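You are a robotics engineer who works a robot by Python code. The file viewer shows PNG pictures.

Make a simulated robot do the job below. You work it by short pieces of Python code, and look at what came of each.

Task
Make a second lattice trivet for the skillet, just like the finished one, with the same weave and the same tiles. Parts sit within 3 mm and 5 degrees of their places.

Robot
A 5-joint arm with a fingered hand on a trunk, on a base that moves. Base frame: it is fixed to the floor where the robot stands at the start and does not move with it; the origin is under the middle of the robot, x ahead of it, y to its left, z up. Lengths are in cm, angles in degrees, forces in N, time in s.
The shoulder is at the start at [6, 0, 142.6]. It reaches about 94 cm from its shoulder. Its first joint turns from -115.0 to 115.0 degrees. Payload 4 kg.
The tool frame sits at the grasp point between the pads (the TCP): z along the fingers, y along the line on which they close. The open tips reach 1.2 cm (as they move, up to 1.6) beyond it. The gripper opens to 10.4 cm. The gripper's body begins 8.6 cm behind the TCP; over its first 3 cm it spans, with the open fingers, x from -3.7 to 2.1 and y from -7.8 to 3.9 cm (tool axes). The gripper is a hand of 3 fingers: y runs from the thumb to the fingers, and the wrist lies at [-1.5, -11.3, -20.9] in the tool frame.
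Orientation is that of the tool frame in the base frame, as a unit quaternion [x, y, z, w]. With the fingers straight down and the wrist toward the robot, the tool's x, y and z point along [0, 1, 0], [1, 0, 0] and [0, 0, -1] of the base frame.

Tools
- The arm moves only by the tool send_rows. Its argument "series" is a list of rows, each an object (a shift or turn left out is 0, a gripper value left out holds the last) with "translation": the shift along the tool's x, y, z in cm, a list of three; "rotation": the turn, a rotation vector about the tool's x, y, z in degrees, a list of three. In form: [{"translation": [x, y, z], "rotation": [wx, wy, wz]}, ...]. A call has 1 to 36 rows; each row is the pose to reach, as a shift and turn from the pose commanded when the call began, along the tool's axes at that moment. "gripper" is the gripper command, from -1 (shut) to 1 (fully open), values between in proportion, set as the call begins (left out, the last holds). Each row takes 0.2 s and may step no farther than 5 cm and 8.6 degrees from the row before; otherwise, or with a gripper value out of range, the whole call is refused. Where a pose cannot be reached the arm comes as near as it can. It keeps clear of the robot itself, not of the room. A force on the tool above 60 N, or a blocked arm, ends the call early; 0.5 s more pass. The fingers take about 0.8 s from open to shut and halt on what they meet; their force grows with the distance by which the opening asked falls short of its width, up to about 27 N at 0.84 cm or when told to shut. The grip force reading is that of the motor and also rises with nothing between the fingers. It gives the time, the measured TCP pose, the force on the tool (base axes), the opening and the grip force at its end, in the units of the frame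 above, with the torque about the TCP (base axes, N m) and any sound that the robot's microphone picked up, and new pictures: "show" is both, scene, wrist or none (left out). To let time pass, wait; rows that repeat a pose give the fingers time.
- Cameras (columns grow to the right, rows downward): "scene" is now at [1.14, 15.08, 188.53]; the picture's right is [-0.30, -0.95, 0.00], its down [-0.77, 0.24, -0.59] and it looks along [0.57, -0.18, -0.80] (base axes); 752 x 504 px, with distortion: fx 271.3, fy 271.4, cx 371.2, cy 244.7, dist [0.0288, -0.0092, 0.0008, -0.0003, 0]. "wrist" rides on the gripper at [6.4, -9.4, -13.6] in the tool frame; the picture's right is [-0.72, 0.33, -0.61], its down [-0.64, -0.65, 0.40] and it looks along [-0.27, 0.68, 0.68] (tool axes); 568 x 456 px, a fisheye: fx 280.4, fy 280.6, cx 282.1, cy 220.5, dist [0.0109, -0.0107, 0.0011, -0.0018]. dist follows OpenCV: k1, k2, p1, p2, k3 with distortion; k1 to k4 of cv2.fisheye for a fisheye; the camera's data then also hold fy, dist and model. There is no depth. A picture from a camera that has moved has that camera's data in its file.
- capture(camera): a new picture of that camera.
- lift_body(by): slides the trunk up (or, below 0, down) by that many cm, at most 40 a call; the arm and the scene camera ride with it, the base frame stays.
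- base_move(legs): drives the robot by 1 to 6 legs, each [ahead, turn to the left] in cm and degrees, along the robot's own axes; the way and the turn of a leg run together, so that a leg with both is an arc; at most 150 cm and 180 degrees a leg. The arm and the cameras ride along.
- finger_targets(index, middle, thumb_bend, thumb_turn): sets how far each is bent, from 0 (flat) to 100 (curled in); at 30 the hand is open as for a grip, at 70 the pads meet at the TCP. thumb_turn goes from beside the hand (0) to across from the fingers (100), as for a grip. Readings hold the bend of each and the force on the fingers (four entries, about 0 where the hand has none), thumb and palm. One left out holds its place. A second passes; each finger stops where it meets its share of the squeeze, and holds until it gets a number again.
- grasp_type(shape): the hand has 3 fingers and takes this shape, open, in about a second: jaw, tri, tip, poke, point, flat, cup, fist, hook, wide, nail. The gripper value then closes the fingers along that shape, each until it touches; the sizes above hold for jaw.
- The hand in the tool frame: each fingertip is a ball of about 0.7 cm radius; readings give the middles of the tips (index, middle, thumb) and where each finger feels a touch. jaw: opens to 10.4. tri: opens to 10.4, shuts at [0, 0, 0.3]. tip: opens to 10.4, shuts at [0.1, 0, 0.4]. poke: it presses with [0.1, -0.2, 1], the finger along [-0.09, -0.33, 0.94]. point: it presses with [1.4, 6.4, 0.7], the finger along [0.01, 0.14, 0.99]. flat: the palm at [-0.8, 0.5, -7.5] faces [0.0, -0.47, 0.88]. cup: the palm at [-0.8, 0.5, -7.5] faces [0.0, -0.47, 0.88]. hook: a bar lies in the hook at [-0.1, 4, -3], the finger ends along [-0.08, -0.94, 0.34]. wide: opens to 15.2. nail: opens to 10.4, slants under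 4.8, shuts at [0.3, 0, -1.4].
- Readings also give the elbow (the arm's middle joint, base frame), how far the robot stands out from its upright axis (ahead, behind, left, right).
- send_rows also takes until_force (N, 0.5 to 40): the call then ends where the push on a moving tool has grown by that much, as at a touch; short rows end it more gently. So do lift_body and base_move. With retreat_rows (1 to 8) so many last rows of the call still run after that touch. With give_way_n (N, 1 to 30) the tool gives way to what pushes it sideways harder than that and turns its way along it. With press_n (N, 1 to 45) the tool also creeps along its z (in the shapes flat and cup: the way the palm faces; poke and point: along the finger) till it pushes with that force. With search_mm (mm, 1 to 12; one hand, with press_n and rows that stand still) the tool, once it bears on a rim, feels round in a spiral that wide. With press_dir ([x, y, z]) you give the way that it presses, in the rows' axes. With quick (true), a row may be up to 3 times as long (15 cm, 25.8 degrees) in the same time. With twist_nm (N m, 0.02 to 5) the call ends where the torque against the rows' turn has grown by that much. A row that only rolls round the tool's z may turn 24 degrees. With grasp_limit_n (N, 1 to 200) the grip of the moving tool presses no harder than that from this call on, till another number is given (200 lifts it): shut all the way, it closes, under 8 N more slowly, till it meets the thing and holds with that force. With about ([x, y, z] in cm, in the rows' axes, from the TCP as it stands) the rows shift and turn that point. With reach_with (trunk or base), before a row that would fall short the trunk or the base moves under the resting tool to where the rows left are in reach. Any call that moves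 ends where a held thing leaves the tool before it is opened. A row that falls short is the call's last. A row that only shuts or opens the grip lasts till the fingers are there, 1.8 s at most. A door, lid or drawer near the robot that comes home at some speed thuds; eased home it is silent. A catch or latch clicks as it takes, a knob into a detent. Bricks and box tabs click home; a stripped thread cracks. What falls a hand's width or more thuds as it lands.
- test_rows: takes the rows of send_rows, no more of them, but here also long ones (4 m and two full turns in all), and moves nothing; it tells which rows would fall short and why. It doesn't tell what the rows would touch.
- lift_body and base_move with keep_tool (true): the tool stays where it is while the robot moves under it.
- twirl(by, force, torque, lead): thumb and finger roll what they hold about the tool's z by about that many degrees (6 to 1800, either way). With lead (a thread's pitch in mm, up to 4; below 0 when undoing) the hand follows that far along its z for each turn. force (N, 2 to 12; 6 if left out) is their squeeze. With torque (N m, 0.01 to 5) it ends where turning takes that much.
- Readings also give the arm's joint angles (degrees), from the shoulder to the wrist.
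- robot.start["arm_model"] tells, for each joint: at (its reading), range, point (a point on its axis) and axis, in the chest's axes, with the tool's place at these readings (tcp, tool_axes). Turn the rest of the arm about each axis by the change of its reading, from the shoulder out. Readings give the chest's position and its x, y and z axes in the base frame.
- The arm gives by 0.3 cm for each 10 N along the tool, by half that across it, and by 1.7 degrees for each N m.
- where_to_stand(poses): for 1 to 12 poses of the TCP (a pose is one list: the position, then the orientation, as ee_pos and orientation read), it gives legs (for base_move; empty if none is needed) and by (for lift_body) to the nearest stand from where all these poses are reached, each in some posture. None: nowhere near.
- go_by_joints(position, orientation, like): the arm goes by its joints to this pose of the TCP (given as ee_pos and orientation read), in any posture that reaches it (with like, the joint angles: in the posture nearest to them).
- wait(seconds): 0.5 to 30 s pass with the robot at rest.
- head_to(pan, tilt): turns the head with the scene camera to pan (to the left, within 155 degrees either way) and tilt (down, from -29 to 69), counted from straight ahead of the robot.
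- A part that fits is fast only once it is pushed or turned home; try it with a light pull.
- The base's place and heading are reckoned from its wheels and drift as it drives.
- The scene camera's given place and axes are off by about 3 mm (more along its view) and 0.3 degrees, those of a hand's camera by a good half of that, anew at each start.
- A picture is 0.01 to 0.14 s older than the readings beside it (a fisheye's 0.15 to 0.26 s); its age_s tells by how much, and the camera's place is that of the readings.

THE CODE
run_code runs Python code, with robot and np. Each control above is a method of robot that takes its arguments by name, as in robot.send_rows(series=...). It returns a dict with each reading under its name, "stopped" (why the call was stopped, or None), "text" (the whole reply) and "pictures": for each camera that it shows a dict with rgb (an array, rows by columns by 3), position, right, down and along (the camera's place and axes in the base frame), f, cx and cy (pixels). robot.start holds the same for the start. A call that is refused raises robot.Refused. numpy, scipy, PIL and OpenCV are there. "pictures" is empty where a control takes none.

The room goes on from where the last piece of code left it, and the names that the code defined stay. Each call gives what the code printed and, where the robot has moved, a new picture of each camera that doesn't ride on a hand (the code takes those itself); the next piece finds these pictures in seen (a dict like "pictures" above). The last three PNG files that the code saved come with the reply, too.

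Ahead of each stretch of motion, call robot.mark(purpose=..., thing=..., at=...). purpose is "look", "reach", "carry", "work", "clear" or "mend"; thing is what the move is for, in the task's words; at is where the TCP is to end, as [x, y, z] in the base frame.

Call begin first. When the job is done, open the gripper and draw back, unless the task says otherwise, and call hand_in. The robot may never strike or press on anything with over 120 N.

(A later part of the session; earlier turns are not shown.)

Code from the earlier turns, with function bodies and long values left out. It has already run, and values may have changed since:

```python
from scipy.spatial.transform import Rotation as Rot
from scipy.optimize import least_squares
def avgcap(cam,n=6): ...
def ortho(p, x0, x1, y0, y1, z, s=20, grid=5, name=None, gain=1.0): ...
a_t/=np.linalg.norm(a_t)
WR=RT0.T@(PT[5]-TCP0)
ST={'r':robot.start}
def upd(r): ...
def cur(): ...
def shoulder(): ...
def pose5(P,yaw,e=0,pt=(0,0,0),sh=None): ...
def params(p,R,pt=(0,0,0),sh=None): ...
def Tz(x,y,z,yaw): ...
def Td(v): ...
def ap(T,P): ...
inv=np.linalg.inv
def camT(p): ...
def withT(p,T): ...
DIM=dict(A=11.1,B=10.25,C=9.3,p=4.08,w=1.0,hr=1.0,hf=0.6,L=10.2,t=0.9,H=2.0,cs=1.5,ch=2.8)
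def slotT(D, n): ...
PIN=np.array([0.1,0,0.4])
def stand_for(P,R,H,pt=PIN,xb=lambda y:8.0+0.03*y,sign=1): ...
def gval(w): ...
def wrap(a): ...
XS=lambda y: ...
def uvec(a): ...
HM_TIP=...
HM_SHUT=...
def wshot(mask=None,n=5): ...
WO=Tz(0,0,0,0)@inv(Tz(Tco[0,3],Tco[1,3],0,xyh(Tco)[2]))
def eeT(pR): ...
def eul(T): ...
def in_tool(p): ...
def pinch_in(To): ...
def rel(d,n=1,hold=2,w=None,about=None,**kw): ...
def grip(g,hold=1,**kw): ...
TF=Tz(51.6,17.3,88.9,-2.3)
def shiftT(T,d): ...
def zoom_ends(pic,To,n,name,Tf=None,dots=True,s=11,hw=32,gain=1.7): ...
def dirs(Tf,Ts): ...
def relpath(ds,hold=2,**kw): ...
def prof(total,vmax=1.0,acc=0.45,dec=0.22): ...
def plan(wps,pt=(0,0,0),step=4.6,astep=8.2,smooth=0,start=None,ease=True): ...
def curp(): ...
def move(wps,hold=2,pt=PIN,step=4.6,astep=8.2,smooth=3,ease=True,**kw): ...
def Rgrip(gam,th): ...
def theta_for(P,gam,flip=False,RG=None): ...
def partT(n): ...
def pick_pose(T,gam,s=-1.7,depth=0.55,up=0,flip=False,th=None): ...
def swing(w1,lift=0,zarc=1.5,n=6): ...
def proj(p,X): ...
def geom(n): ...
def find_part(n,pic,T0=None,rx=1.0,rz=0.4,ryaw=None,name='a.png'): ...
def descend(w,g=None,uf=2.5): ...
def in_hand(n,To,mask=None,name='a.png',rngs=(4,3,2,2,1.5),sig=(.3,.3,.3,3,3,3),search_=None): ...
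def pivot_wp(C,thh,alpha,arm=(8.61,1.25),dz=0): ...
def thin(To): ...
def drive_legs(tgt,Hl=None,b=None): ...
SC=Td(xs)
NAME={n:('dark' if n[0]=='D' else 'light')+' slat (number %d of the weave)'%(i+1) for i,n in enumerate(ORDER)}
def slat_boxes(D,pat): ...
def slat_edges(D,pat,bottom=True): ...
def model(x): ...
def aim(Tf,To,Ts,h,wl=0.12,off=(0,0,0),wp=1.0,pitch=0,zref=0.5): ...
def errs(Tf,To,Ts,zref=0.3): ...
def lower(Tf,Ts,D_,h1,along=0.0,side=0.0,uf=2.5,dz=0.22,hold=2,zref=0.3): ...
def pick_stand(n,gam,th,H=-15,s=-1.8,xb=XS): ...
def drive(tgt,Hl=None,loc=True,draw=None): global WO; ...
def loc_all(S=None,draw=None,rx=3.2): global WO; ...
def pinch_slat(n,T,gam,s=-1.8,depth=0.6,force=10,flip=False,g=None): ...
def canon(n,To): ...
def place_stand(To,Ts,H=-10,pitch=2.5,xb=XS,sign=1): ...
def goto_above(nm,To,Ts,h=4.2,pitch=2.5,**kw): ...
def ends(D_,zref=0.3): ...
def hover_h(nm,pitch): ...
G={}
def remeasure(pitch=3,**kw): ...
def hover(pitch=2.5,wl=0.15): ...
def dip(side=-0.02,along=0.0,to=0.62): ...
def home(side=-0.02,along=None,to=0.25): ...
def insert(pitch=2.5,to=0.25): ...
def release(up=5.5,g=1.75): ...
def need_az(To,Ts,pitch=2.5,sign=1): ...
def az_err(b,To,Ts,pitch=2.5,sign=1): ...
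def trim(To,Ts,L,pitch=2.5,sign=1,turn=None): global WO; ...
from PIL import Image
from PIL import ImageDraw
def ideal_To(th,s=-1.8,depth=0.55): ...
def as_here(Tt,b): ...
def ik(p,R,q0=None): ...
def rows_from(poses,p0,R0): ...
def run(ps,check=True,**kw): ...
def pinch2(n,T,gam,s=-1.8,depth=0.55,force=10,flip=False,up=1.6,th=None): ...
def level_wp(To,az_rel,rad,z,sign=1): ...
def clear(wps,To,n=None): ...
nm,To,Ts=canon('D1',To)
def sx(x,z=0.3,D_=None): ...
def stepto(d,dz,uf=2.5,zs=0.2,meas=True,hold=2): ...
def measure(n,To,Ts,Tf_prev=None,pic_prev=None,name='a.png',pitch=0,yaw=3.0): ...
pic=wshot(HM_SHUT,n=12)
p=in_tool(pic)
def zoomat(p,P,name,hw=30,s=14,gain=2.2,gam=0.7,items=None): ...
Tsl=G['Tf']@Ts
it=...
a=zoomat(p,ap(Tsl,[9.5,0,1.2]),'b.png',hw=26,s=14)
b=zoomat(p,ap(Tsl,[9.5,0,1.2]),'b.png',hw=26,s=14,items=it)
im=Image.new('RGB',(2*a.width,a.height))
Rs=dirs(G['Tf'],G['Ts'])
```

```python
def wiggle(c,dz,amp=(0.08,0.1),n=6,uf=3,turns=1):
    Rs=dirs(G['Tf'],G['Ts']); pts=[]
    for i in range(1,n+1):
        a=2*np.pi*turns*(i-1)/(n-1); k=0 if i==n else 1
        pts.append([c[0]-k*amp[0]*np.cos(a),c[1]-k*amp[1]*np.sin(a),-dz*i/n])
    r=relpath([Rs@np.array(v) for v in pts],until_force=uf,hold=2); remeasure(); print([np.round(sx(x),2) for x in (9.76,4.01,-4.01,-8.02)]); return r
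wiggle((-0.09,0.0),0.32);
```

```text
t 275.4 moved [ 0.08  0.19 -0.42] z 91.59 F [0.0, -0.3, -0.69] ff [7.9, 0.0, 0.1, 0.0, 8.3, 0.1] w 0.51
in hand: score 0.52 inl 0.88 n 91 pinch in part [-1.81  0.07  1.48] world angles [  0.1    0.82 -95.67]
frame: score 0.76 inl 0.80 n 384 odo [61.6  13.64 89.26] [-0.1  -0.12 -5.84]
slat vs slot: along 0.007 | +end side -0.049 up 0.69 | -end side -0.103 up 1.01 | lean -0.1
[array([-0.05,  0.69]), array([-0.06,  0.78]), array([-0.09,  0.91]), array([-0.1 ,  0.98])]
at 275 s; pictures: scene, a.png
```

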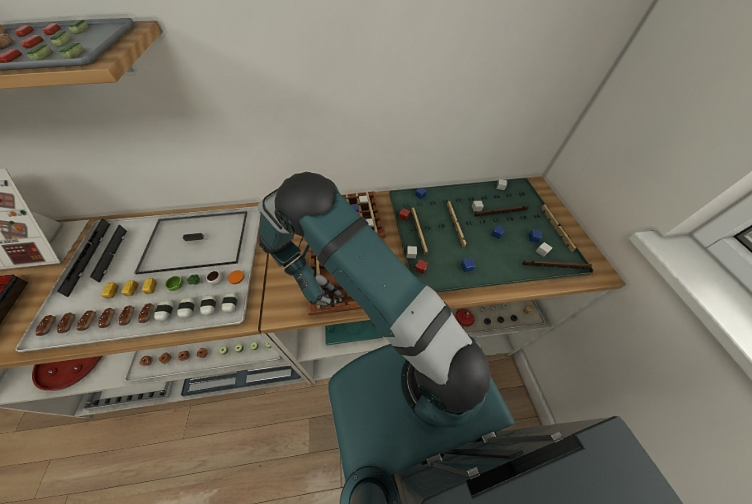

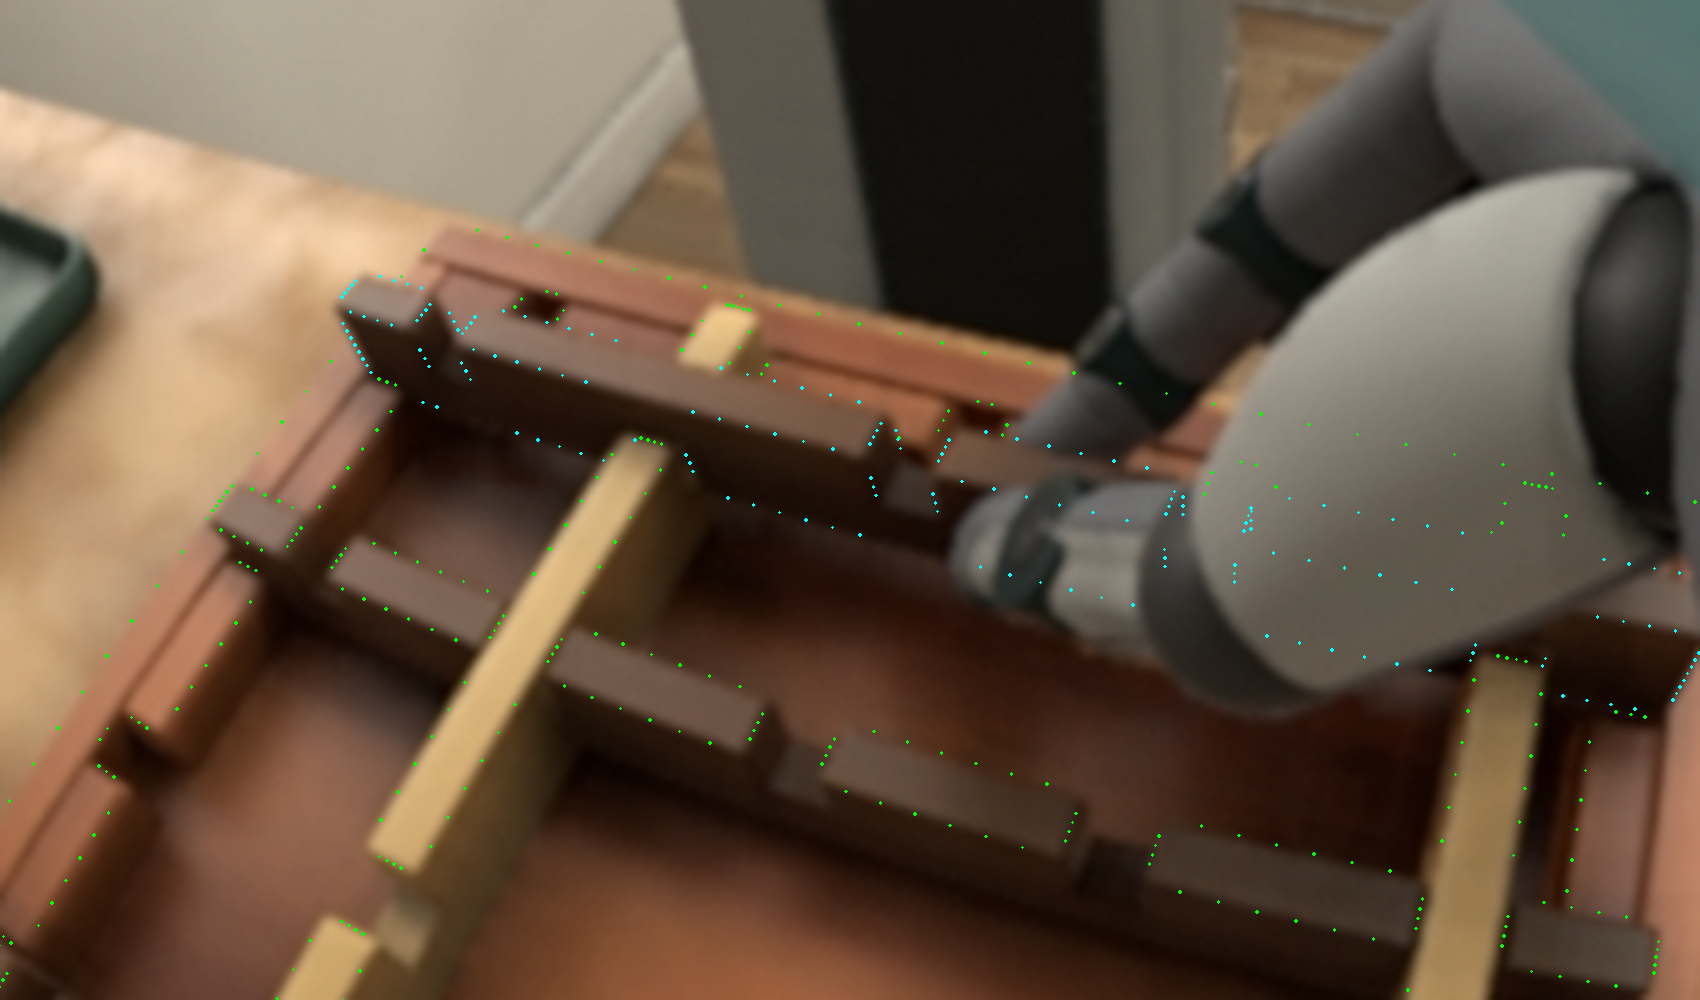

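```python
wiggle((-0.01,0.04),0.35,amp=(0.05,0.06),n=5);
```

```text
t 277.0 moved [-0.08  0.04 -0.22] z 91.37 F [-0.11, -1.7, -0.87] ff [8.0, 0.1, 0.0, 0.1, 8.1, 0.1] w 0.51
in hand: score 0.46 inl 0.68 n 93 pinch in part [-1.82  0.06  1.49] world angles [  0.8    1.44 -96.01]
frame: score 0.76 inl 0.78 n 383 odo [61.45 13.69 89.25] [-0.1  -0.02 -5.86]
slat vs slot: along 0.002 | +end side -0.018 up 0.34 | -end side 0.002 up 0.85 | lean 0.5
[array([-0.02,  0.34]), array([-0.01,  0.49]), array([-0. ,  0.7]), array([0.  , 0.81])]
at 277 s; pictures: scene, a.png
```

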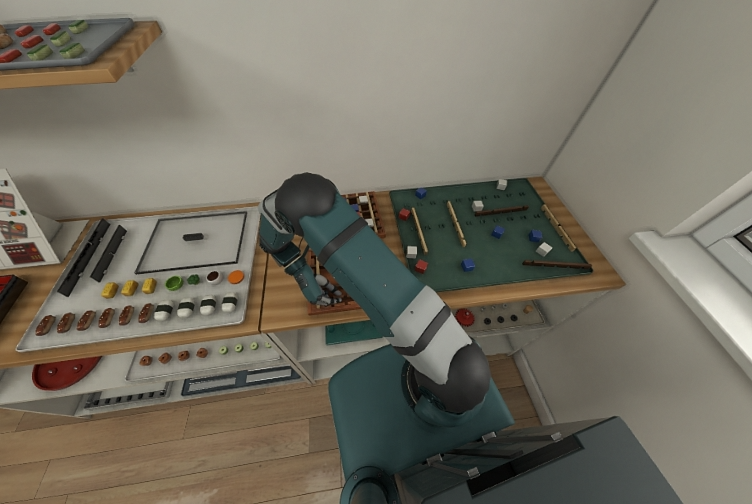

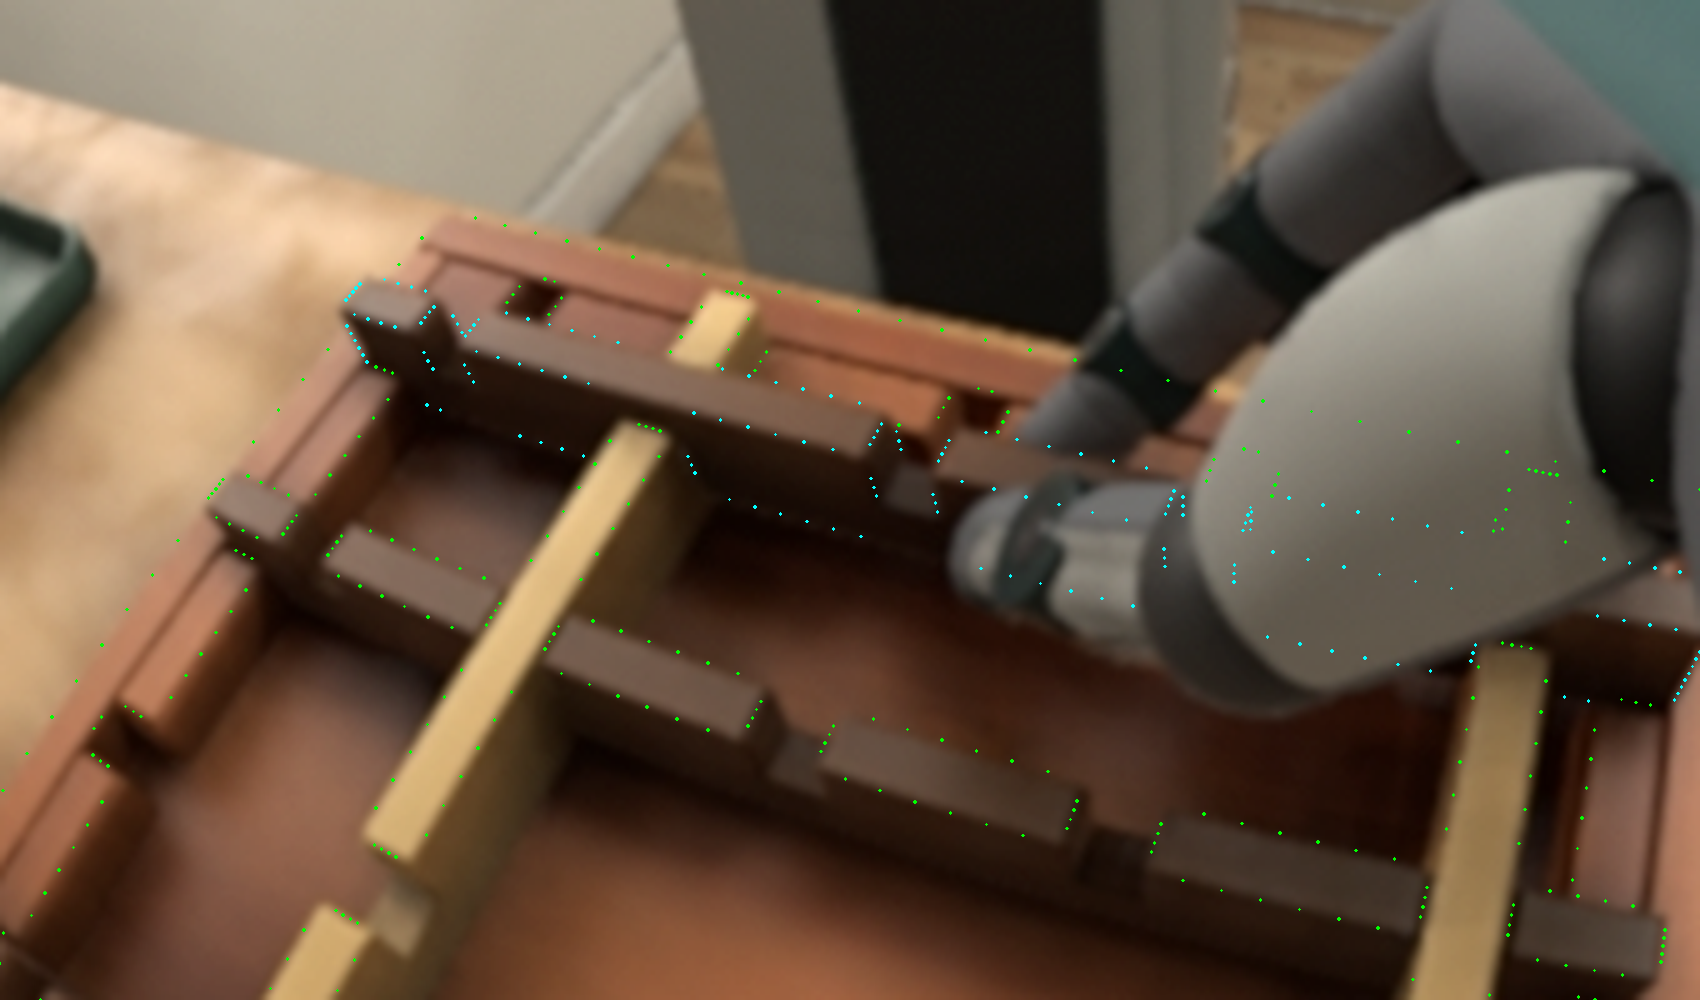

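```python
release(g=1.45)
```

```text
base true [9.23 1.04 7.26] frame z 89.25
t 278.3 None w 1.44 gf 0.1 ff [0.0, 0.0, 0.2, 0.1, 0.0, 0.0] tips [[0.01, 1.43, 0.41], [-0.86, -0.29, -5.13], [-0.05, -1.46, 0.29]] F [-0.35, -0.28, 0.08]
t 279.5 rows 4 at [53.89 16.23 96.97] err [ 0.18 -0.04  0.1 ] yaw -0.09 e 0.15 F [1.0, 0.6, 0.5] ff [0.0, 0.0, 0.1, 0.1, 0.1, 0.0] w 1.45
frame: score 0.75 inl 0.85 n 427 odo [61.57 13.59 89.62] [-0.11 -0.18 -5.89]
base true [9.11 1.11 7.29] frame z 89.62
seated inl 0.89 slat vs slot: along -0.019 | +end side 0.011 up 0.04 | -end side 0.046 up 0.07 | lean -0.4
at 280 s; pictures: scene, c.png
```

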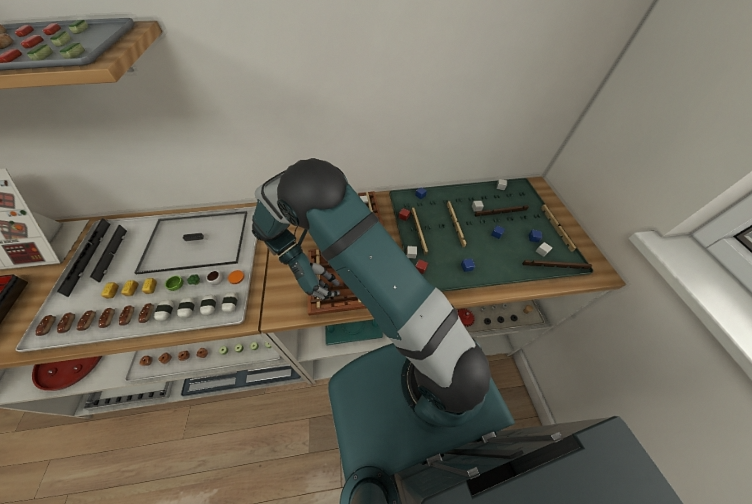

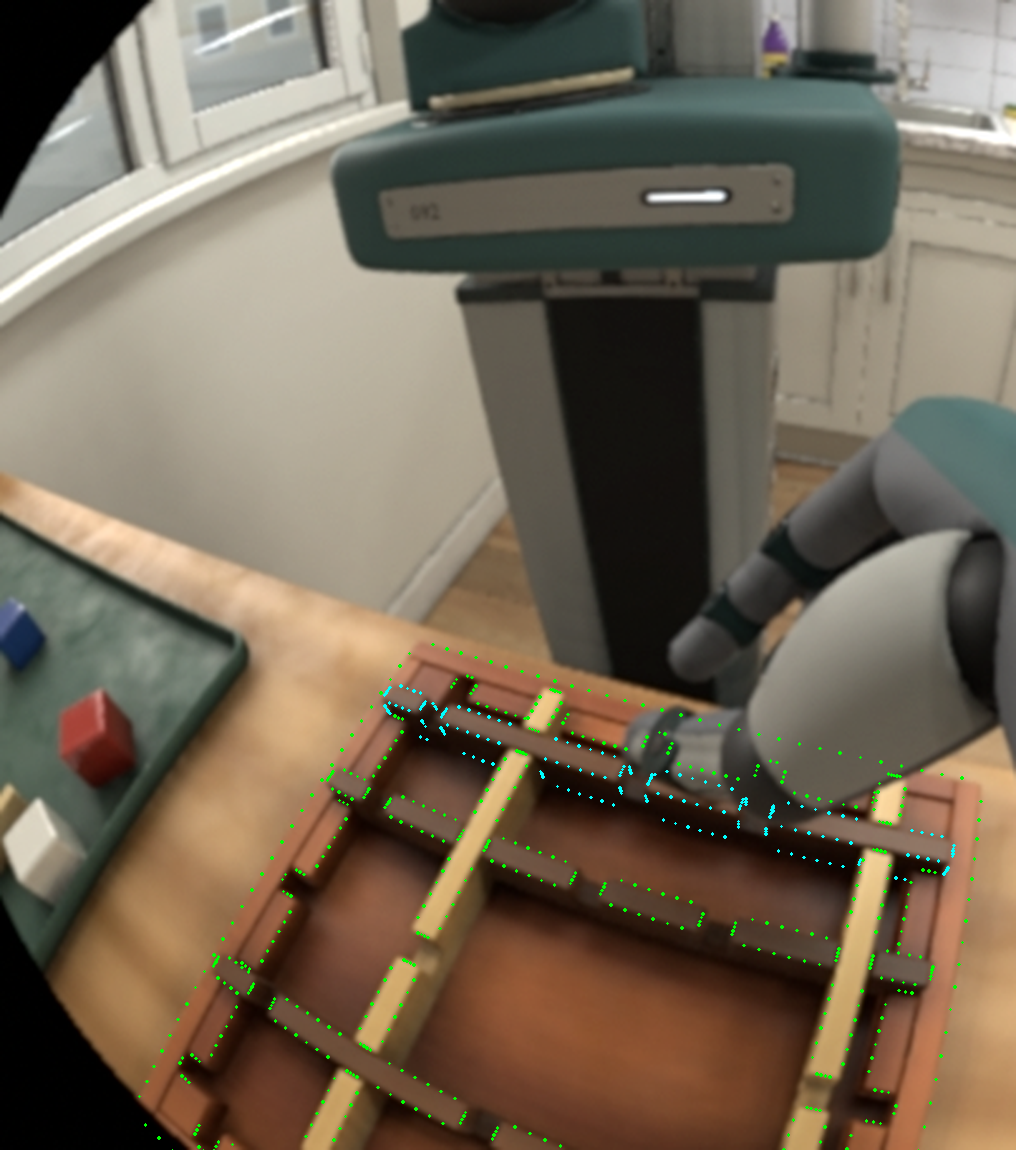

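```python
tg=pick_stand('L3',-90,39,H=-15,s=-1.8,xb=lambda y:XS(y)+0.8); print(drive_legs(tg))
robot.mark(purpose='reach',thing=NAME['L3'],at=list(ap(inv(WO),[65,-25.3,94.8])))
drive(tg)
w=pick_pose(partT('L3'),-90,s=-1.8,up=5)
```

```text
L3 stand (array([ 9.56, 47.11]), np.float64(-57.60495112328726), np.float64(68.38152778856382), np.float64(105.34968927737629))
[[np.float64(-10.340551117810874), np.float64(80.90847484743483)], [np.float64(49.11653153413757), 0], [np.float64(7.588074952878167), np.float64(-103.2)]]
legs [[-10.3, 80.9], [49.1, 0.0], [7.6, -103.2]] stopped None plan [  9.56  47.11 -15.  ] odo [  9.8   47.22 -11.91]
loc score 0.40 inl 0.77 base true [  9.31  47.38 -12.71]
theta 38.9 (free 38.9) lean 0.0 wrist dist 69.1 [ 73.85 -29.21  89.77]
at 290 s; pictures: scene
```

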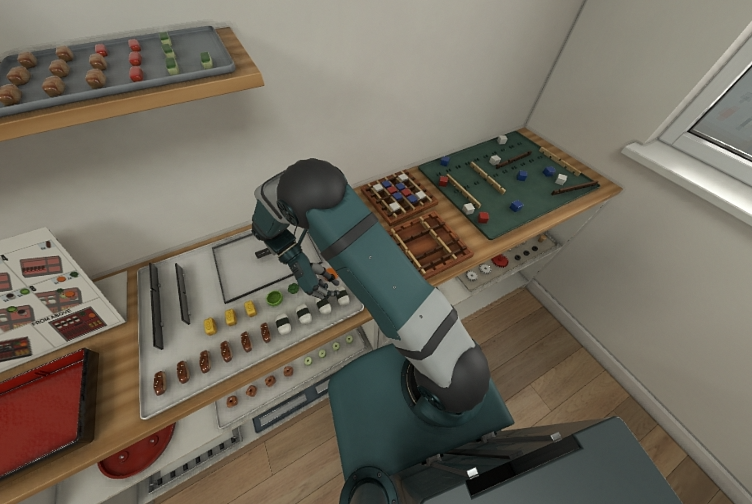

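```python
for up in (5,0):
    w=pick_pose(partT('L3'),-90,s=-1.8,up=up); ps=plan(swing(w,zarc=2),PIN,step=6,astep=9,ease=False); print(len(ps),robot.test_rows(series=rows_from(ps,*curp()))['text'][:500]); print(ik(*ps[-1]), [round(params(p_,R_)[4],1) for p_,R_ in ps[::3]])
```

```text
theta 38.9 (free 38.9) lean 0.0 wrist dist 69.1 [ 73.85 -29.21  89.77]
30 every row is in reach
fingertips at the last pose, as now bent (base frame): [[73.3, -30.6, 94.6], [69.8, -28.2, 98.1], [73.8, -27.8, 94.7]]
(array([44.86, 81.63, 28.5 , 18.6 , 53.67]), np.float64(3.369145367842561e-06)) [np.float64(53.4), np.float64(56.5), np.float64(59.2), np.float64(61.9), np.float64(63.6), np.float64(65.0), np.float64(65.8), np.float64(66.2), np.float64(66.9), np.float64(67.6)]
theta 38.9 (free 38.9) lean 0.0 wrist dist 69.8 [ 73.85 -29.21  89.77]
30 every row is in reach
fingertips at the last pose, as now bent (base frame): [[73.3, -30.6, 89.6], [69.8, -28.2, 93.1], [73.8, -27.8, 89.7]]
(array([44.86, 93.99, 12.31, 22.42, 53.67]), np.float64(0.00020523881619863995)) [np.float64(53.4), np.float64(56.6), np.float64(59.2), np.float64(61.9), np.float64(63.5), np.float64(64.9), np.float64(65.7), np.float64(66.2), np.float64(67.1), np.float64(68.0)]
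at 290 s; pictures: scene
```

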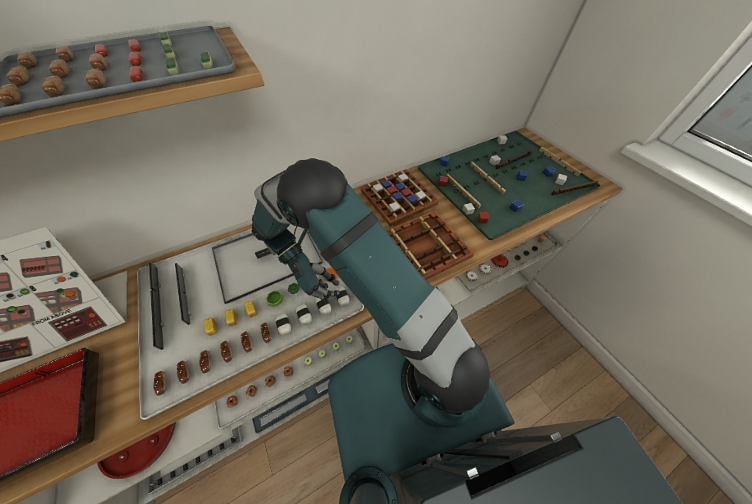

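```python
for th,s in ((39,-1.8),(41,-2.1),(42,-2.1)):
    w=pick_pose(partT('L3'),-90,s=s,up=0,th=th); p_,R_=pose5(*w,PIN); v=p_+R_@WR-shoulder(); print(v,np.linalg.norm(v[:2]),np.linalg.norm(v+[0,0,9]))
```

```text
theta 39.0 (free 38.9) lean -0.1 wrist dist 69.8 [ 73.85 -29.21  89.77]
[ 33.9  -59.74 -12.49] 68.68448420230278 68.77325878682441
theta 41.0 (free 38.7) lean -2.8 wrist dist 69.0 [ 73.56 -29.18  89.77]
[ 33.21 -58.9  -13.57] 67.6179255229748 67.77213163138137
theta 42.0 (free 38.7) lean -4.1 wrist dist 68.7 [ 73.56 -29.18  89.77]
[ 33.01 -58.56 -14.1 ] 67.2215232983847 67.4147342192432
at 290 s; pictures: none, as the robot has not moved
```

```python
w=pick_pose(partT('L3'),-90,s=-2.1,up=14,th=42)
robot.mark(purpose='reach',thing=NAME['L3'],at=list(w[0]-[0,0,9]))
move(swing(w,zarc=1.5),hold=0,gripper=gval(1.75))
r=upd(robot.lift_body(by=-9)); print(r['stopped'],params(*cur(),PIN),r['joint angles'],r['grip_width'])
pic=wshot(HM_TIP); T=find_part('L3',pic,rx=1.5)
```

```text
theta 42.0 (free 38.7) lean -4.1 wrist dist 67.2 [ 73.56 -29.18  89.77]
t 298.4 rows 37 at [ 73.4  -29.21 103.71] err [-0.15 -0.03 -0.06] yaw -0.05 e -0.14 F [0.3, 0.6, -0.6] ff [0.1, 0.1, 0.0, 0.1, 0.1, 0.0] w 1.75
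None (array([ 73.43, -29.08,  94.59]), np.float64(-114.30300484004457), np.float64(56.119328216919804), np.float64(-60.64472207473671), np.float64(67.13342811993125)) [45.2, 67.8, 0.0, 43.9, 0.0, 12.2, 53.6] 1.75
L3 score 0.75 inl 0.97 n 122 [ 75.9  -29.28  88.36] [ -0.09   0.13 173.33] moved [-0.24 -0.18  0.  ]
at 300 s; pictures: scene, a.png
```

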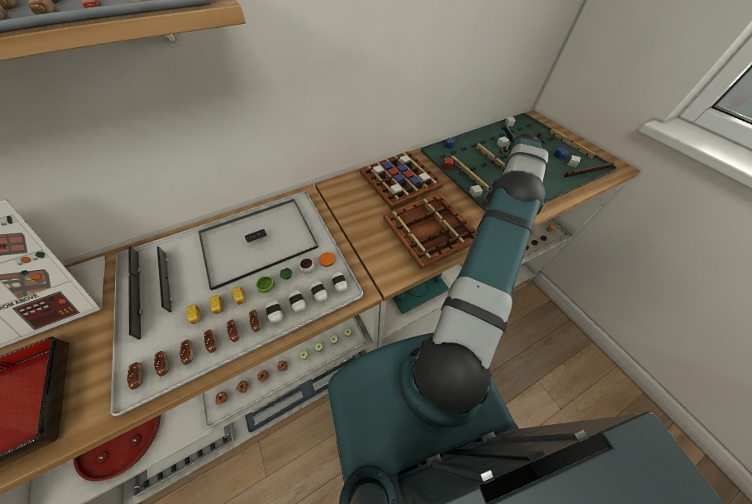

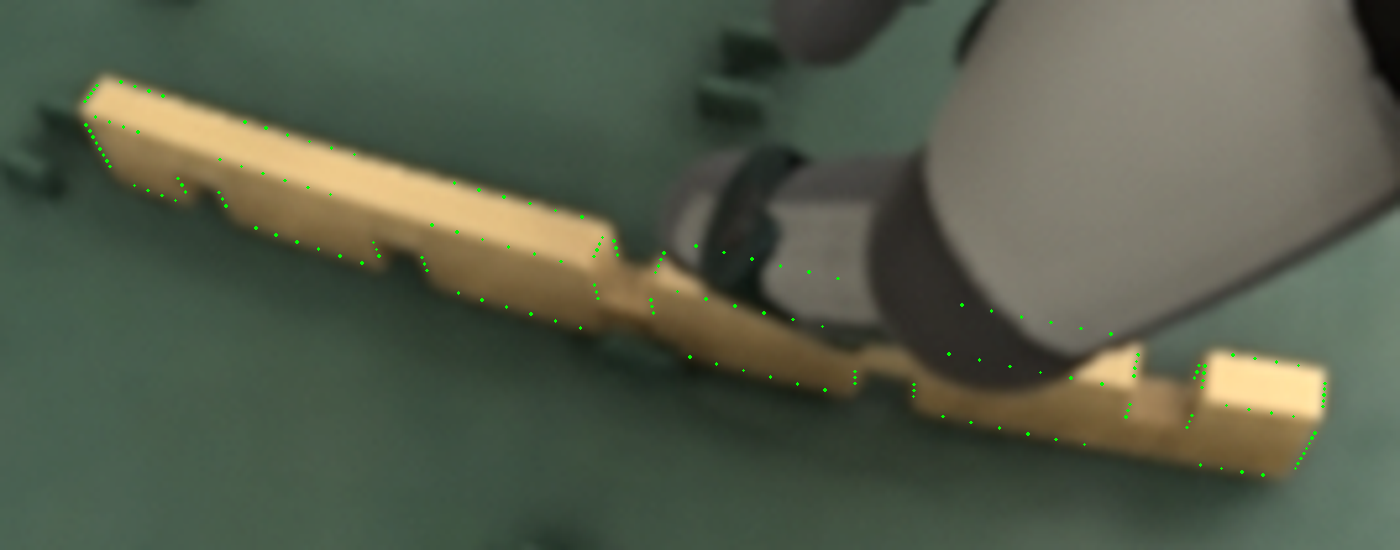

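```python
def pinch3(n,T,gam,s=-1.8,depth=0.55,force=10,flip=False,th=None,g=None):
    w=pick_pose(T,gam,s=s,depth=depth,flip=flip,th=th)
    robot.mark(purpose='reach',thing=NAME[n],at=list(w[0]))
    r=descend(w,g)
    if r['stopped']: raise Exception('touched on the way down')
    To,pic=in_hand(n,inv(eeT(cur()))@T,search_=(0,0),sig=(.3,.3,.3,.5,.5,1),name='b.png')
    c=pinch_in(To); d=np.array([0,-c[1],DIM['H']-depth-c[2]])
    if np.abs(d).max()>0.6: raise Exception('far off')
    if abs(d[1])>0.2 or abs(d[2])>0.2:
        d=(eeT(cur())@To)[:3,:3]@d; r=rel(d,hold=1,until_force=2.5); To=shiftT(To,-cur()[1].T@d)
    grip(-1,grasp_limit_n=force); return To
To=pinch3('L3',T,-90,s=-2.1,depth=0.58,th=42)
robot.mark(purpose='carry',thing=NAME['L3'],at=list(params(*cur(),PIN)[0]+[0,0,11]))
r=upd(robot.lift_body(by=11)); print(r['stopped'],params(*cur(),PIN),r['finger forces'],r['chest position'])
To,pic=in_hand('L3',To,search_=(5,6)); nm,To,Ts=canon('L3',To); print(nm,thin(To),eul(inv(ideal_To(42))@To))
```

```text
theta 42.0 (free 38.8) lean -4.0 wrist dist 67.5 [ 73.82 -29.03  89.74]
t 303.4 rows 12 at [ 73.71 -29.18  89.77] err [-0.1  -0.14  0.03] yaw -0.18 e -0.09 F [-0.12, -0.26, 0.04] ff [0.0, 0.1, 0.0, 0.0, 0.0, 0.0] w 1.75
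in hand: score 0.77 inl 0.97 n 100 pinch in part [2.11 0.06 1.37] world angles [ -0.13   0.26 173.36]
t 304.5 None w 0.39 gf 9.9 ff [8.1, 0.0, 0.0, 0.1, 8.1, 0.1] tips [[0.14, 0.72, 0.45], [-0.81, -0.37, -4.94], [-0.05, -0.97, 0.36]] F [-0.01, -0.16, -0.05]
None (array([ 73.68, -29.16, 100.68]), np.float64(-114.25683763815942), np.float64(56.122781375655954), np.float64(-60.504497030619795), np.float64(67.52787999209411)) [9.5, 0.0, 0.0, 0.0, 9.5, 0.1] [21.8, 45.93, 119.81]
in hand: score 0.71 inl 0.97 n 94 pinch in part [2.12 0.05 1.38] world angles [  0.31  -1.07 174.25]
L3r 42.88135255188839 [3.56 0.84 1.36]
at 306 s; pictures: scene, b.png, a.png
```

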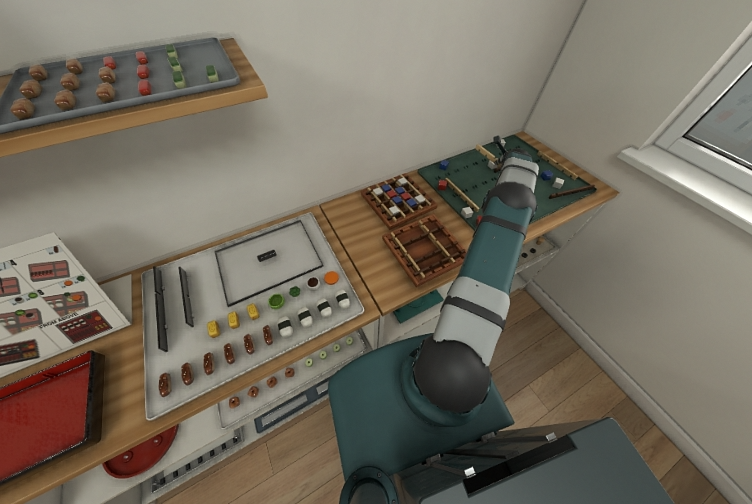

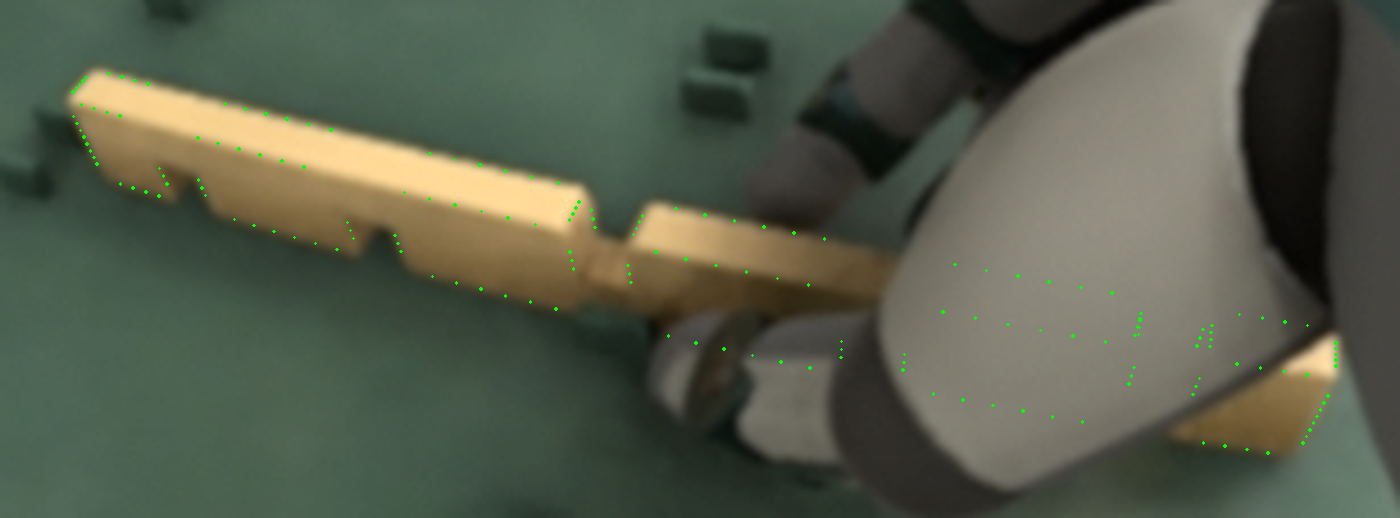

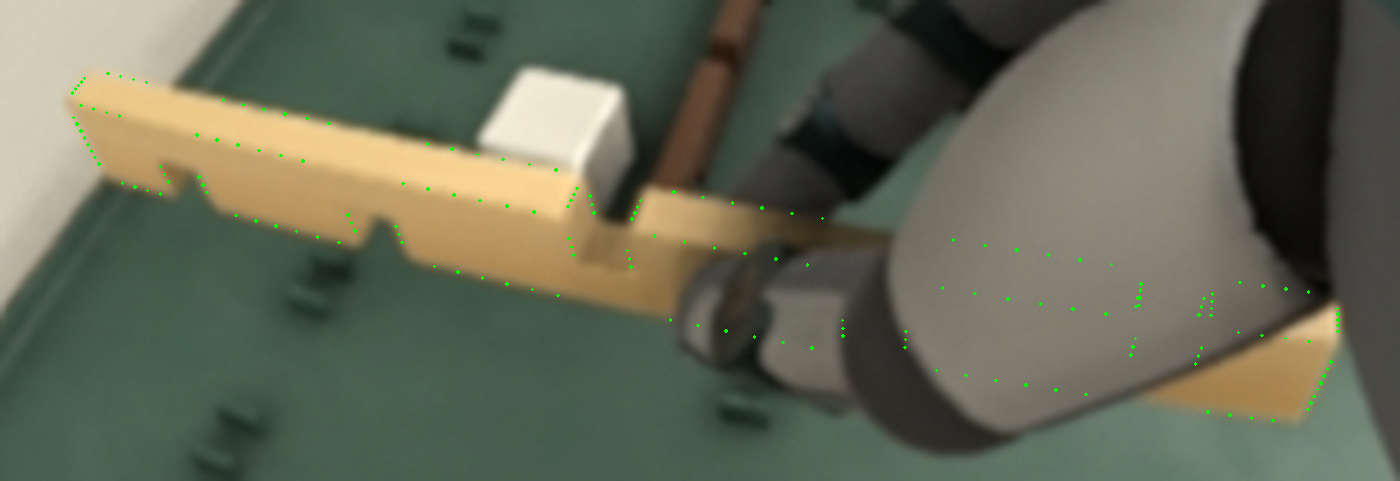

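```python
S=avgcap('scene',5); p=withT(S,WO@camT(S)@SC)
```

```text
(p, x0, x1, y0, y1, z, s=20, grid=5, name=None, gain=1.0)
at 306 s; pictures: none, as the robot has not moved
```

```python
ortho(p,32,90,0,70,88.2,s=16,name='a.png')
def jq(p_,R_,sh):
    """elbow and wrist pitch readings for a pose, from a shoulder place"""
    _,yaw,e,az,d=params(p_,R_,sh=sh); v=p_+R_@WR-sh; a,b=34.1,35.66
    if d>a+b: return d,np.nan,np.nan,az,az-yaw,np.hypot(*v[:2])
    gam=np.degrees(np.arccos((d*d-a*a-b*b)/(2*a*b))); fd=np.degrees(np.arccos((d*d+b*b-a*a)/(2*d*b)))-np.degrees(np.arcsin(v[2]/d))
    return d,gam+12.3,90-e-fd-6.6,az,wrap(az-yaw),np.hypot(*v[:2])
print(jq(*cur(),shoulder()),ST['r']['joint angles'])
def tool_at(Tp,To):
    Tt=Tp@inv(To); return Tt[:3,3],Tt[:3,:3]
def yaw_for(C,To,sh,sign,g0):
    def f(g):
        p_,R_=tool_at(Tz(C[0],C[1],C[2],g[0]),To); a=sign*R_@a_t; d=p_+R_@WR-sh; return [wrap(np.degrees(np.arctan2(a[1],a[0])-np.arctan2(d[1],d[0])))]
    return least_squares(f,[g0]).x[0]
for th2 in (37,39):
    tg,_=place_stand(ideal_To(th2+1),slotT(DIM,'L3'),H=-12); sh=np.r_[tg[:2]+6*uvec(-12)[:2],119.8]
    for C in [(44,38),(46,36),(48,36),(48,39),(50,38),(52,38),(52,41),(54,40)]:
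        C=np.r_[C,88.2]; g1=yaw_for(C,To,sh,-1,180); g2=yaw_for(C,ideal_To(th2),sh,1,0)
        print(th2,C[:2],'set %.1f regrasp wants %.1f'%(wrap(g1+180),g2),np.round(jq(*tool_at(Tz(*C,g1),To),sh)),np.round(jq(*tool_at(Tz(*C,g2),ideal_To(th2)),sh)))
```

```text
(np.float64(67.52787999209411), np.float64(41.37361516333576), np.float64(8.76721046322925), np.float64(-60.504497030619795), np.float64(53.75234060753962), np.float64(67.33731751145542)) [44.9, 73.2, 0.0, 41.2, 0.0, 9.4, 53.7]
place stand [49.86 17.37 92.14] (array([ 9.38, 67.21]), np.float64(-58.30824811067616), np.float64(42.21694781427594), np.float64(108.59794404552996))
37 [44. 38.] set 18.2 regrasp wants 3.0 [  63.   65.   99.  -36. -125.   60.] [ 25. 150. -66. -52.  52.  21.]
37 [46. 36.] set 17.6 regrasp wants 3.4 [  65.   54.  105.  -37. -125.   63.] [ 28. 145. -61. -52.  52.  24.]
37 [48. 36.] set 19.1 regrasp wants 5.5 [  67.   46.  109.  -35. -125.   65.] [ 29. 143. -58. -49.  52.  25.]
37 [48. 39.] set 22.4 regrasp wants 8.1 [  65.   56.  104.  -32. -125.   63.] [ 27. 146. -62. -47.  52.  23.]
37 [50. 38.] set 22.7 regrasp wants 9.1 [  67.   45.  110.  -31. -125.   65.] [ 29. 143. -58. -46.  52.  26.]
37 [52. 38.] set 24.0 regrasp wants 10.9 [  68.   35.  115.  -30. -125.   66.] [ 31. 140. -55. -44.  52.  27.]
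37 [52. 41.] set 27.4 regrasp wants 13.8 [  67.   46.  109.  -27. -125.   65.] [ 29. 143. -58. -41.  52.  25.]
37 [54. 40.] set 27.4 regrasp wants 14.5 [  69.   30.  117.  -27. -125.   67.] [ 31. 140. -55. -41.  52.  28.]
place stand [49.86 17.37 92.14] (array([ 9.3 , 64.62]), np.float64(-56.92103285425775), np.float64(39.745660520165686), np.float64(108.13659221853389))
39 [44. 38.] set 21.4 regrasp wants 4.1 [  61.   71.   96.  -33. -125.   59.] [ 24. 152. -72. -49.  54.  19.]
39 [46. 36.] set 20.5 regrasp wants 4.5 [  64.   61.  101.  -34. -125.   61.] [ 26. 148. -67. -49.  54.  22.]
39 [48. 36.] set 22.0 regrasp wants 6.5 [  65.   55.  105.  -32. -125.   63.] [ 27. 146. -64. -47.  54.  23.]
39 [48. 39.] set 25.6 regrasp wants 9.4 [  63.   62.  101.  -28. -125.   61.] [ 26. 149. -67. -44.  54.  21.]
39 [50. 38.] set 25.7 regrasp wants 10.3 [  65.   53.  106.  -28. -125.   63.] [ 28. 145. -63. -43.  54.  24.]
39 [52. 38.] set 27.0 regrasp wants 12.1 [  67.   45.  110.  -27. -125.   65.] [ 29. 143. -60. -42.  54.  25.]
39 [52. 41.] set 30.5 regrasp wants 15.1 [  65.   53.  106.  -24. -125.   63.] [ 28. 145. -63. -39.  54.  24.]
39 [54. 40.] set 30.4 regrasp wants 15.7 [  68.   41.  112.  -24. -125.   66.] [ 30. 142. -59. -38.  54.  26.]
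at 306 s; pictures: a.png
```

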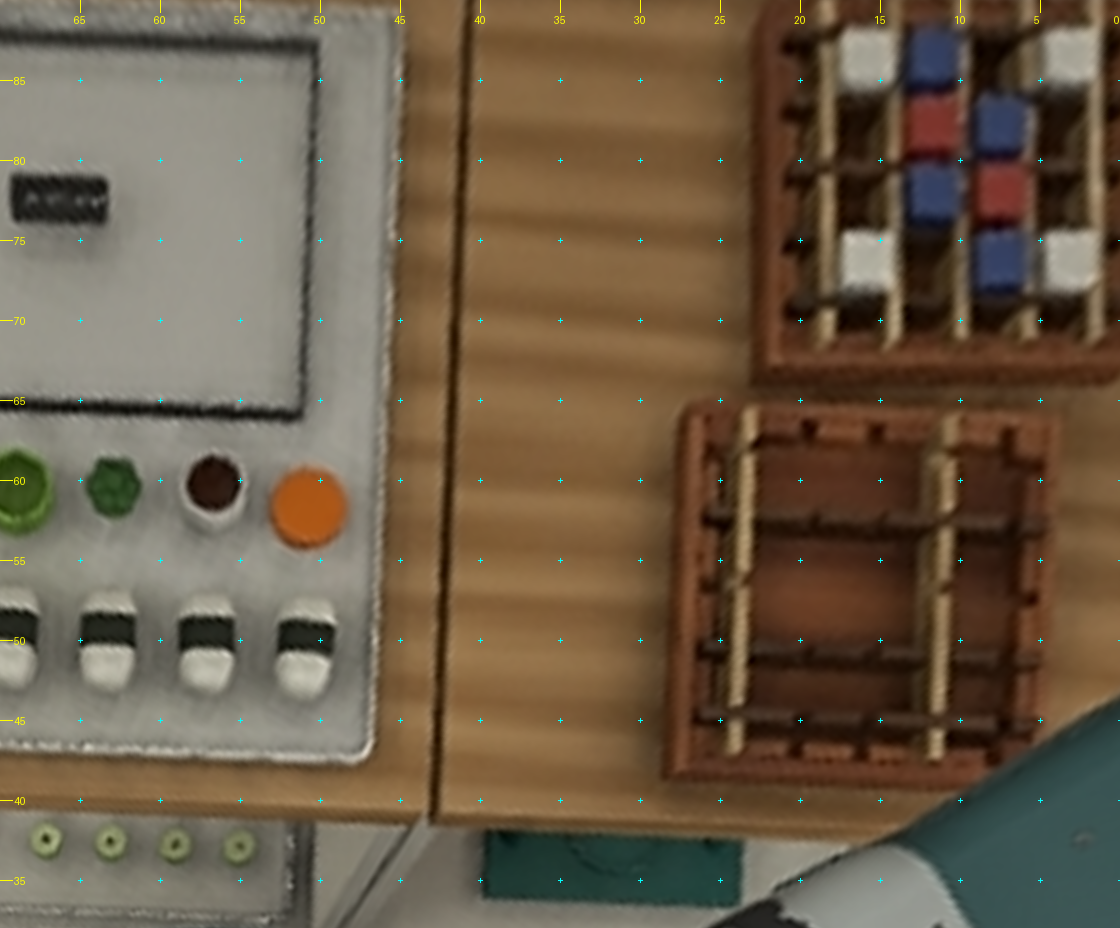

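```python
shW=ap(WO,shoulder()); print(shW)
def th_for(C,g,sh,s=-1.8):
    P=np.array(C)+uvec(g)*s+[0,0,1.4]
    def f(th):
        R=Rgrip(g-90,th[0]); a=R@a_t; d=P+R@(WR-PIN)-sh; return [wrap(np.degrees(np.arctan2(a[1],a[0])-np.arctan2(d[1],d[0])))]
    return least_squares(f,[20.]).x[0]
for C in [(59,37),(60,37),(61,37),(62,37),(63,37),(63,36),(64,36)]:
    C=np.r_[C,88.2]; g1=yaw_for(C,To,shW,-1,220); g=wrap(g1+180); th2=th_for(C,g,shW)
    a,b=C+uvec(g)*10.3,C-uvec(g)*10.3
    print(C[:2],'dir %.1f th2 %.1f'%(g,th2),a[:2],b[:2],np.round(jq(*tool_at(Tz(*C,g1),To),shW)),np.round(jq(*tool_at(Tz(*C,g),ideal_To(th2)),shW)))
for th2 in (18,21,24): place_stand(ideal_To(th2+1),slotT(DIM,'L3'),H=-12,xb=lambda y:XS(y)+0.8)
```

```text
[ 15.23  45.89 119.82]
[59. 37.] dir 50.0 th2 21.5 [65.62 44.89] [52.38 29.11] [  67.   45.  110.   -4. -125.   65.] [ 31. 139. -41. -18.  33.  29.]
[60. 37.] dir 50.1 th2 21.8 [66.6  44.91] [53.4  29.09] [  68.   39.  113.   -4. -125.   66.] [ 32. 137. -40. -18.  33.  30.]
[61. 37.] dir 50.2 th2 22.1 [67.59 44.92] [54.41 29.08] [  69.   30.  117.   -4. -125.   67.] [ 33. 136. -39. -17.  34.  31.]
[62. 37.] dir 50.3 th2 22.3 [68.58 44.92] [55.42 29.08] [  70.   nan   nan   -4. -125.   68.] [ 34. 134. -38. -17.  34.  32.]
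[63. 37.] dir 50.4 th2 22.6 [69.57 44.93] [56.43 29.07] [  71.   nan   nan   -4. -125.   69.] [ 35. 132. -36. -17.  34.  33.]
[63. 36.] dir 49.2 th2 22.6 [69.73 43.8 ] [56.27 28.2 ] [  71.   nan   nan   -5. -125.   69.] [ 35. 132. -36. -18.  34.  33.]
[64. 36.] dir 49.3 th2 22.9 [70.72 43.81] [57.28 28.19] [  72.   nan   nan   -5. -125.   70.] [ 36. 130. -35. -17.  35.  34.]
place stand [49.86 17.37 92.14] (array([ 12.14, 130.42]), np.float64(-75.61896202430252), np.float64(102.58170842384278), np.float64(111.91142320790345))
place stand [49.86 17.37 92.14] (array([ 11.51, 110.14]), np.float64(-72.3950509749628), np.float64(82.9294258066862), np.float64(111.52485618579567))
place stand [49.86 17.37 92.14] (array([11.08, 96.16]), np.float64(-69.34544065751699), np.float64(69.49306192058418), np.float64(111.08514887139461))
at 306 s; pictures: none, as the robot has not moved
```

```python
HL=-91.8; ln=lambda y:2.9+0.031*y
def lane_y(p_,R_,sign=1,H=HL,dx=0):
    return stand_for(p_+R_@PIN,R_,H,xb=lambda y:ln(y)+dx,sign=sign)[0]
def reach_ok(p_,R_,b,zs):
    Tt=as_here(eeT((p_,R_)),b); Tt[2,3]+=shoulder()[2]-zs
    r=robot.where_to_stand(poses=[list(Tt[:3,3])+list(Rot.from_matrix(Tt[:3,:3]).as_quat())]); return r.get('legs'),r.get('by')
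for zs in (120,125):
  for C,g in [((44,36),25),((46,36.5),30),((47.5,37),35)]:
    out=[]
    for Tq,To_,sg in ((Tz(*C,88.2,g+180),To,-1),(Tz(*C,88.2,g),ideal_To(37),1),(TF@slotT(DIM,'L3')@Td([0,0,1.5,0,2.5,0]),ideal_To(38),1)):
        p_,R_=tool_at(Tq,To_); b=np.r_[lane_y(p_,R_,sg),HL]; sh=np.r_[b[:2]+6*uvec(HL)[:2],zs]
        out.append((round(b[1],1),np.round(jq(p_,R_,sh)).tolist(),reach_ok(p_,R_,b,zs)))
    print(zs,C,g,*out,sep='\n   ')
```

```text
120
   (44, 36)
   25
   (np.float64(70.4), [71.0, nan, nan, -29.0, -125.0, 69.0], (None, None))
   (np.float64(58.5), [28.0, 146.0, -61.0, -30.0, 52.0, 24.0], ([], 20.0))
   (np.float64(87.9), [62.0, 67.0, -3.0, -58.0, 50.0, 61.0], ([], -10.0))
120
   (46, 36.5)
   30
   (np.float64(67.3), [70.0, nan, nan, -24.0, -125.0, 68.0], (None, None))
   (np.float64(55.9), [28.0, 144.0, -60.0, -25.0, 52.0, 25.0], ([], 20.0))
   (np.float64(87.9), [62.0, 67.0, -3.0, -58.0, 50.0, 61.0], ([], -10.0))
120
   (47.5, 37)
   35
   (np.float64(63.9), [70.0, nan, nan, -19.0, -125.0, 68.0], (None, None))
   (np.float64(52.9), [29.0, 143.0, -59.0, -20.0, 52.0, 25.0], ([], 10.0))
   (np.float64(87.9), [62.0, 67.0, -3.0, -58.0, 50.0, 61.0], ([], -10.0))
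125
   (44, 36)
   25
   (np.float64(70.4), [72.0, nan, nan, -29.0, -125.0, 69.0], (None, None))
   (np.float64(58.5), [31.0, 140.0, -67.0, -30.0, 52.0, 24.0], ([], 10.0))
   (np.float64(87.9), [63.0, 63.0, -6.0, -58.0, 50.0, 61.0], ([], -10.0))
125
   (46, 36.5)
   30
   (np.float64(67.3), [72.0, nan, nan, -24.0, -125.0, 68.0], (None, None))
   (np.float64(55.9), [31.0, 139.0, -66.0, -25.0, 52.0, 25.0], ([], 10.0))
   (np.float64(87.9), [63.0, 63.0, -6.0, -58.0, 50.0, 61.0], ([], -10.0))
125
   (47.5, 37)
   35
   (np.float64(63.9), [71.0, nan, nan, -19.0, -125.0, 68.0], (None, None))
   (np.float64(52.9), [32.0, 138.0, -64.0, -20.0, 52.0, 25.0], ([], 10.0))
   (np.float64(87.9), [63.0, 63.0, -6.0, -58.0, 50.0, 61.0], ([], -10.0))
at 306 s; pictures: scene
```

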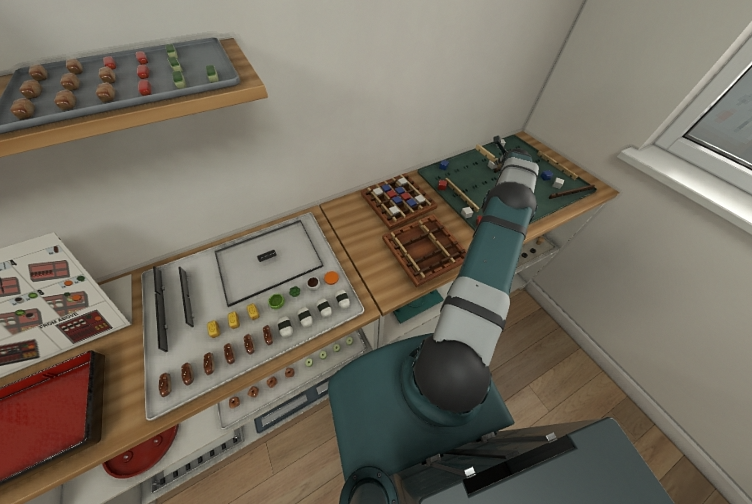

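```python
w=level_wp(To,-19,39,100,sign=-1); wps=swing(w,lift=0,zarc=5); clear(wps,To)
p_,R_=tool_at(Tz(49,36,88.2,205),To); st=stand_for(p_+R_@PIN,R_,-12,xb=lambda y:XS(y)+0.5,sign=-1); print(st); tg=np.r_[st[0],-12]; print(jq(p_,R_,np.r_[tg[:2]+6*uvec(-12)[:2],119.8]),drive_legs(tg,-91.8))
```

```text
wrist dist 58.5 az -28.6
[[77, -25, 99, 62, -14, 115, 67], [76, -20, 97, 63, -11, 116, 67], [75, -13, 96, 64, -7, 118, 67], [72, -7, 95, 65, -4, 119, 67], [68, -2, 95, 65, -1, 120, 67], [64, 3, 96, 64, 3, 121, 68], [60, 7, 97, 63, 6, 122, 68], [56, 11, 98, 63, 8, 122, 68], [52, 13, 99, 61, 10, 122, 67], [48, 15, 101, 60, 12, 122, 66], [45, 16, 102, 59, 14, 122, 65], [43, 17, 102, 59, 15, 121, 64], [62, 18, 101, 58, 16, 120, 62], [59, 23, 100, 58, 17, 118, 61], [57, 27, 99, 57, 17, 116, 59], [56, 29, 99, 57, 18, 114, 59]] 32
(array([ 9.74, 62.44]), np.float64(-29.120146219570803), np.float64(62.07681560394118), np.float64(103.44698331234673))
(np.float64(64.19464300323183), np.float64(58.395258162394725), np.float64(102.62796287104524), np.float64(-29.120146219570803), np.float64(-125.01715795986625), np.float64(62.07681560394118)) [[np.float64(-8.40842253319372), np.float64(-79.08582623469769)], [np.float64(-14.94022381589176), 0], [np.float64(8.282651591162438), np.float64(79.80000000000001)]]
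at 306 s; pictures: none, as the robot has not moved
```

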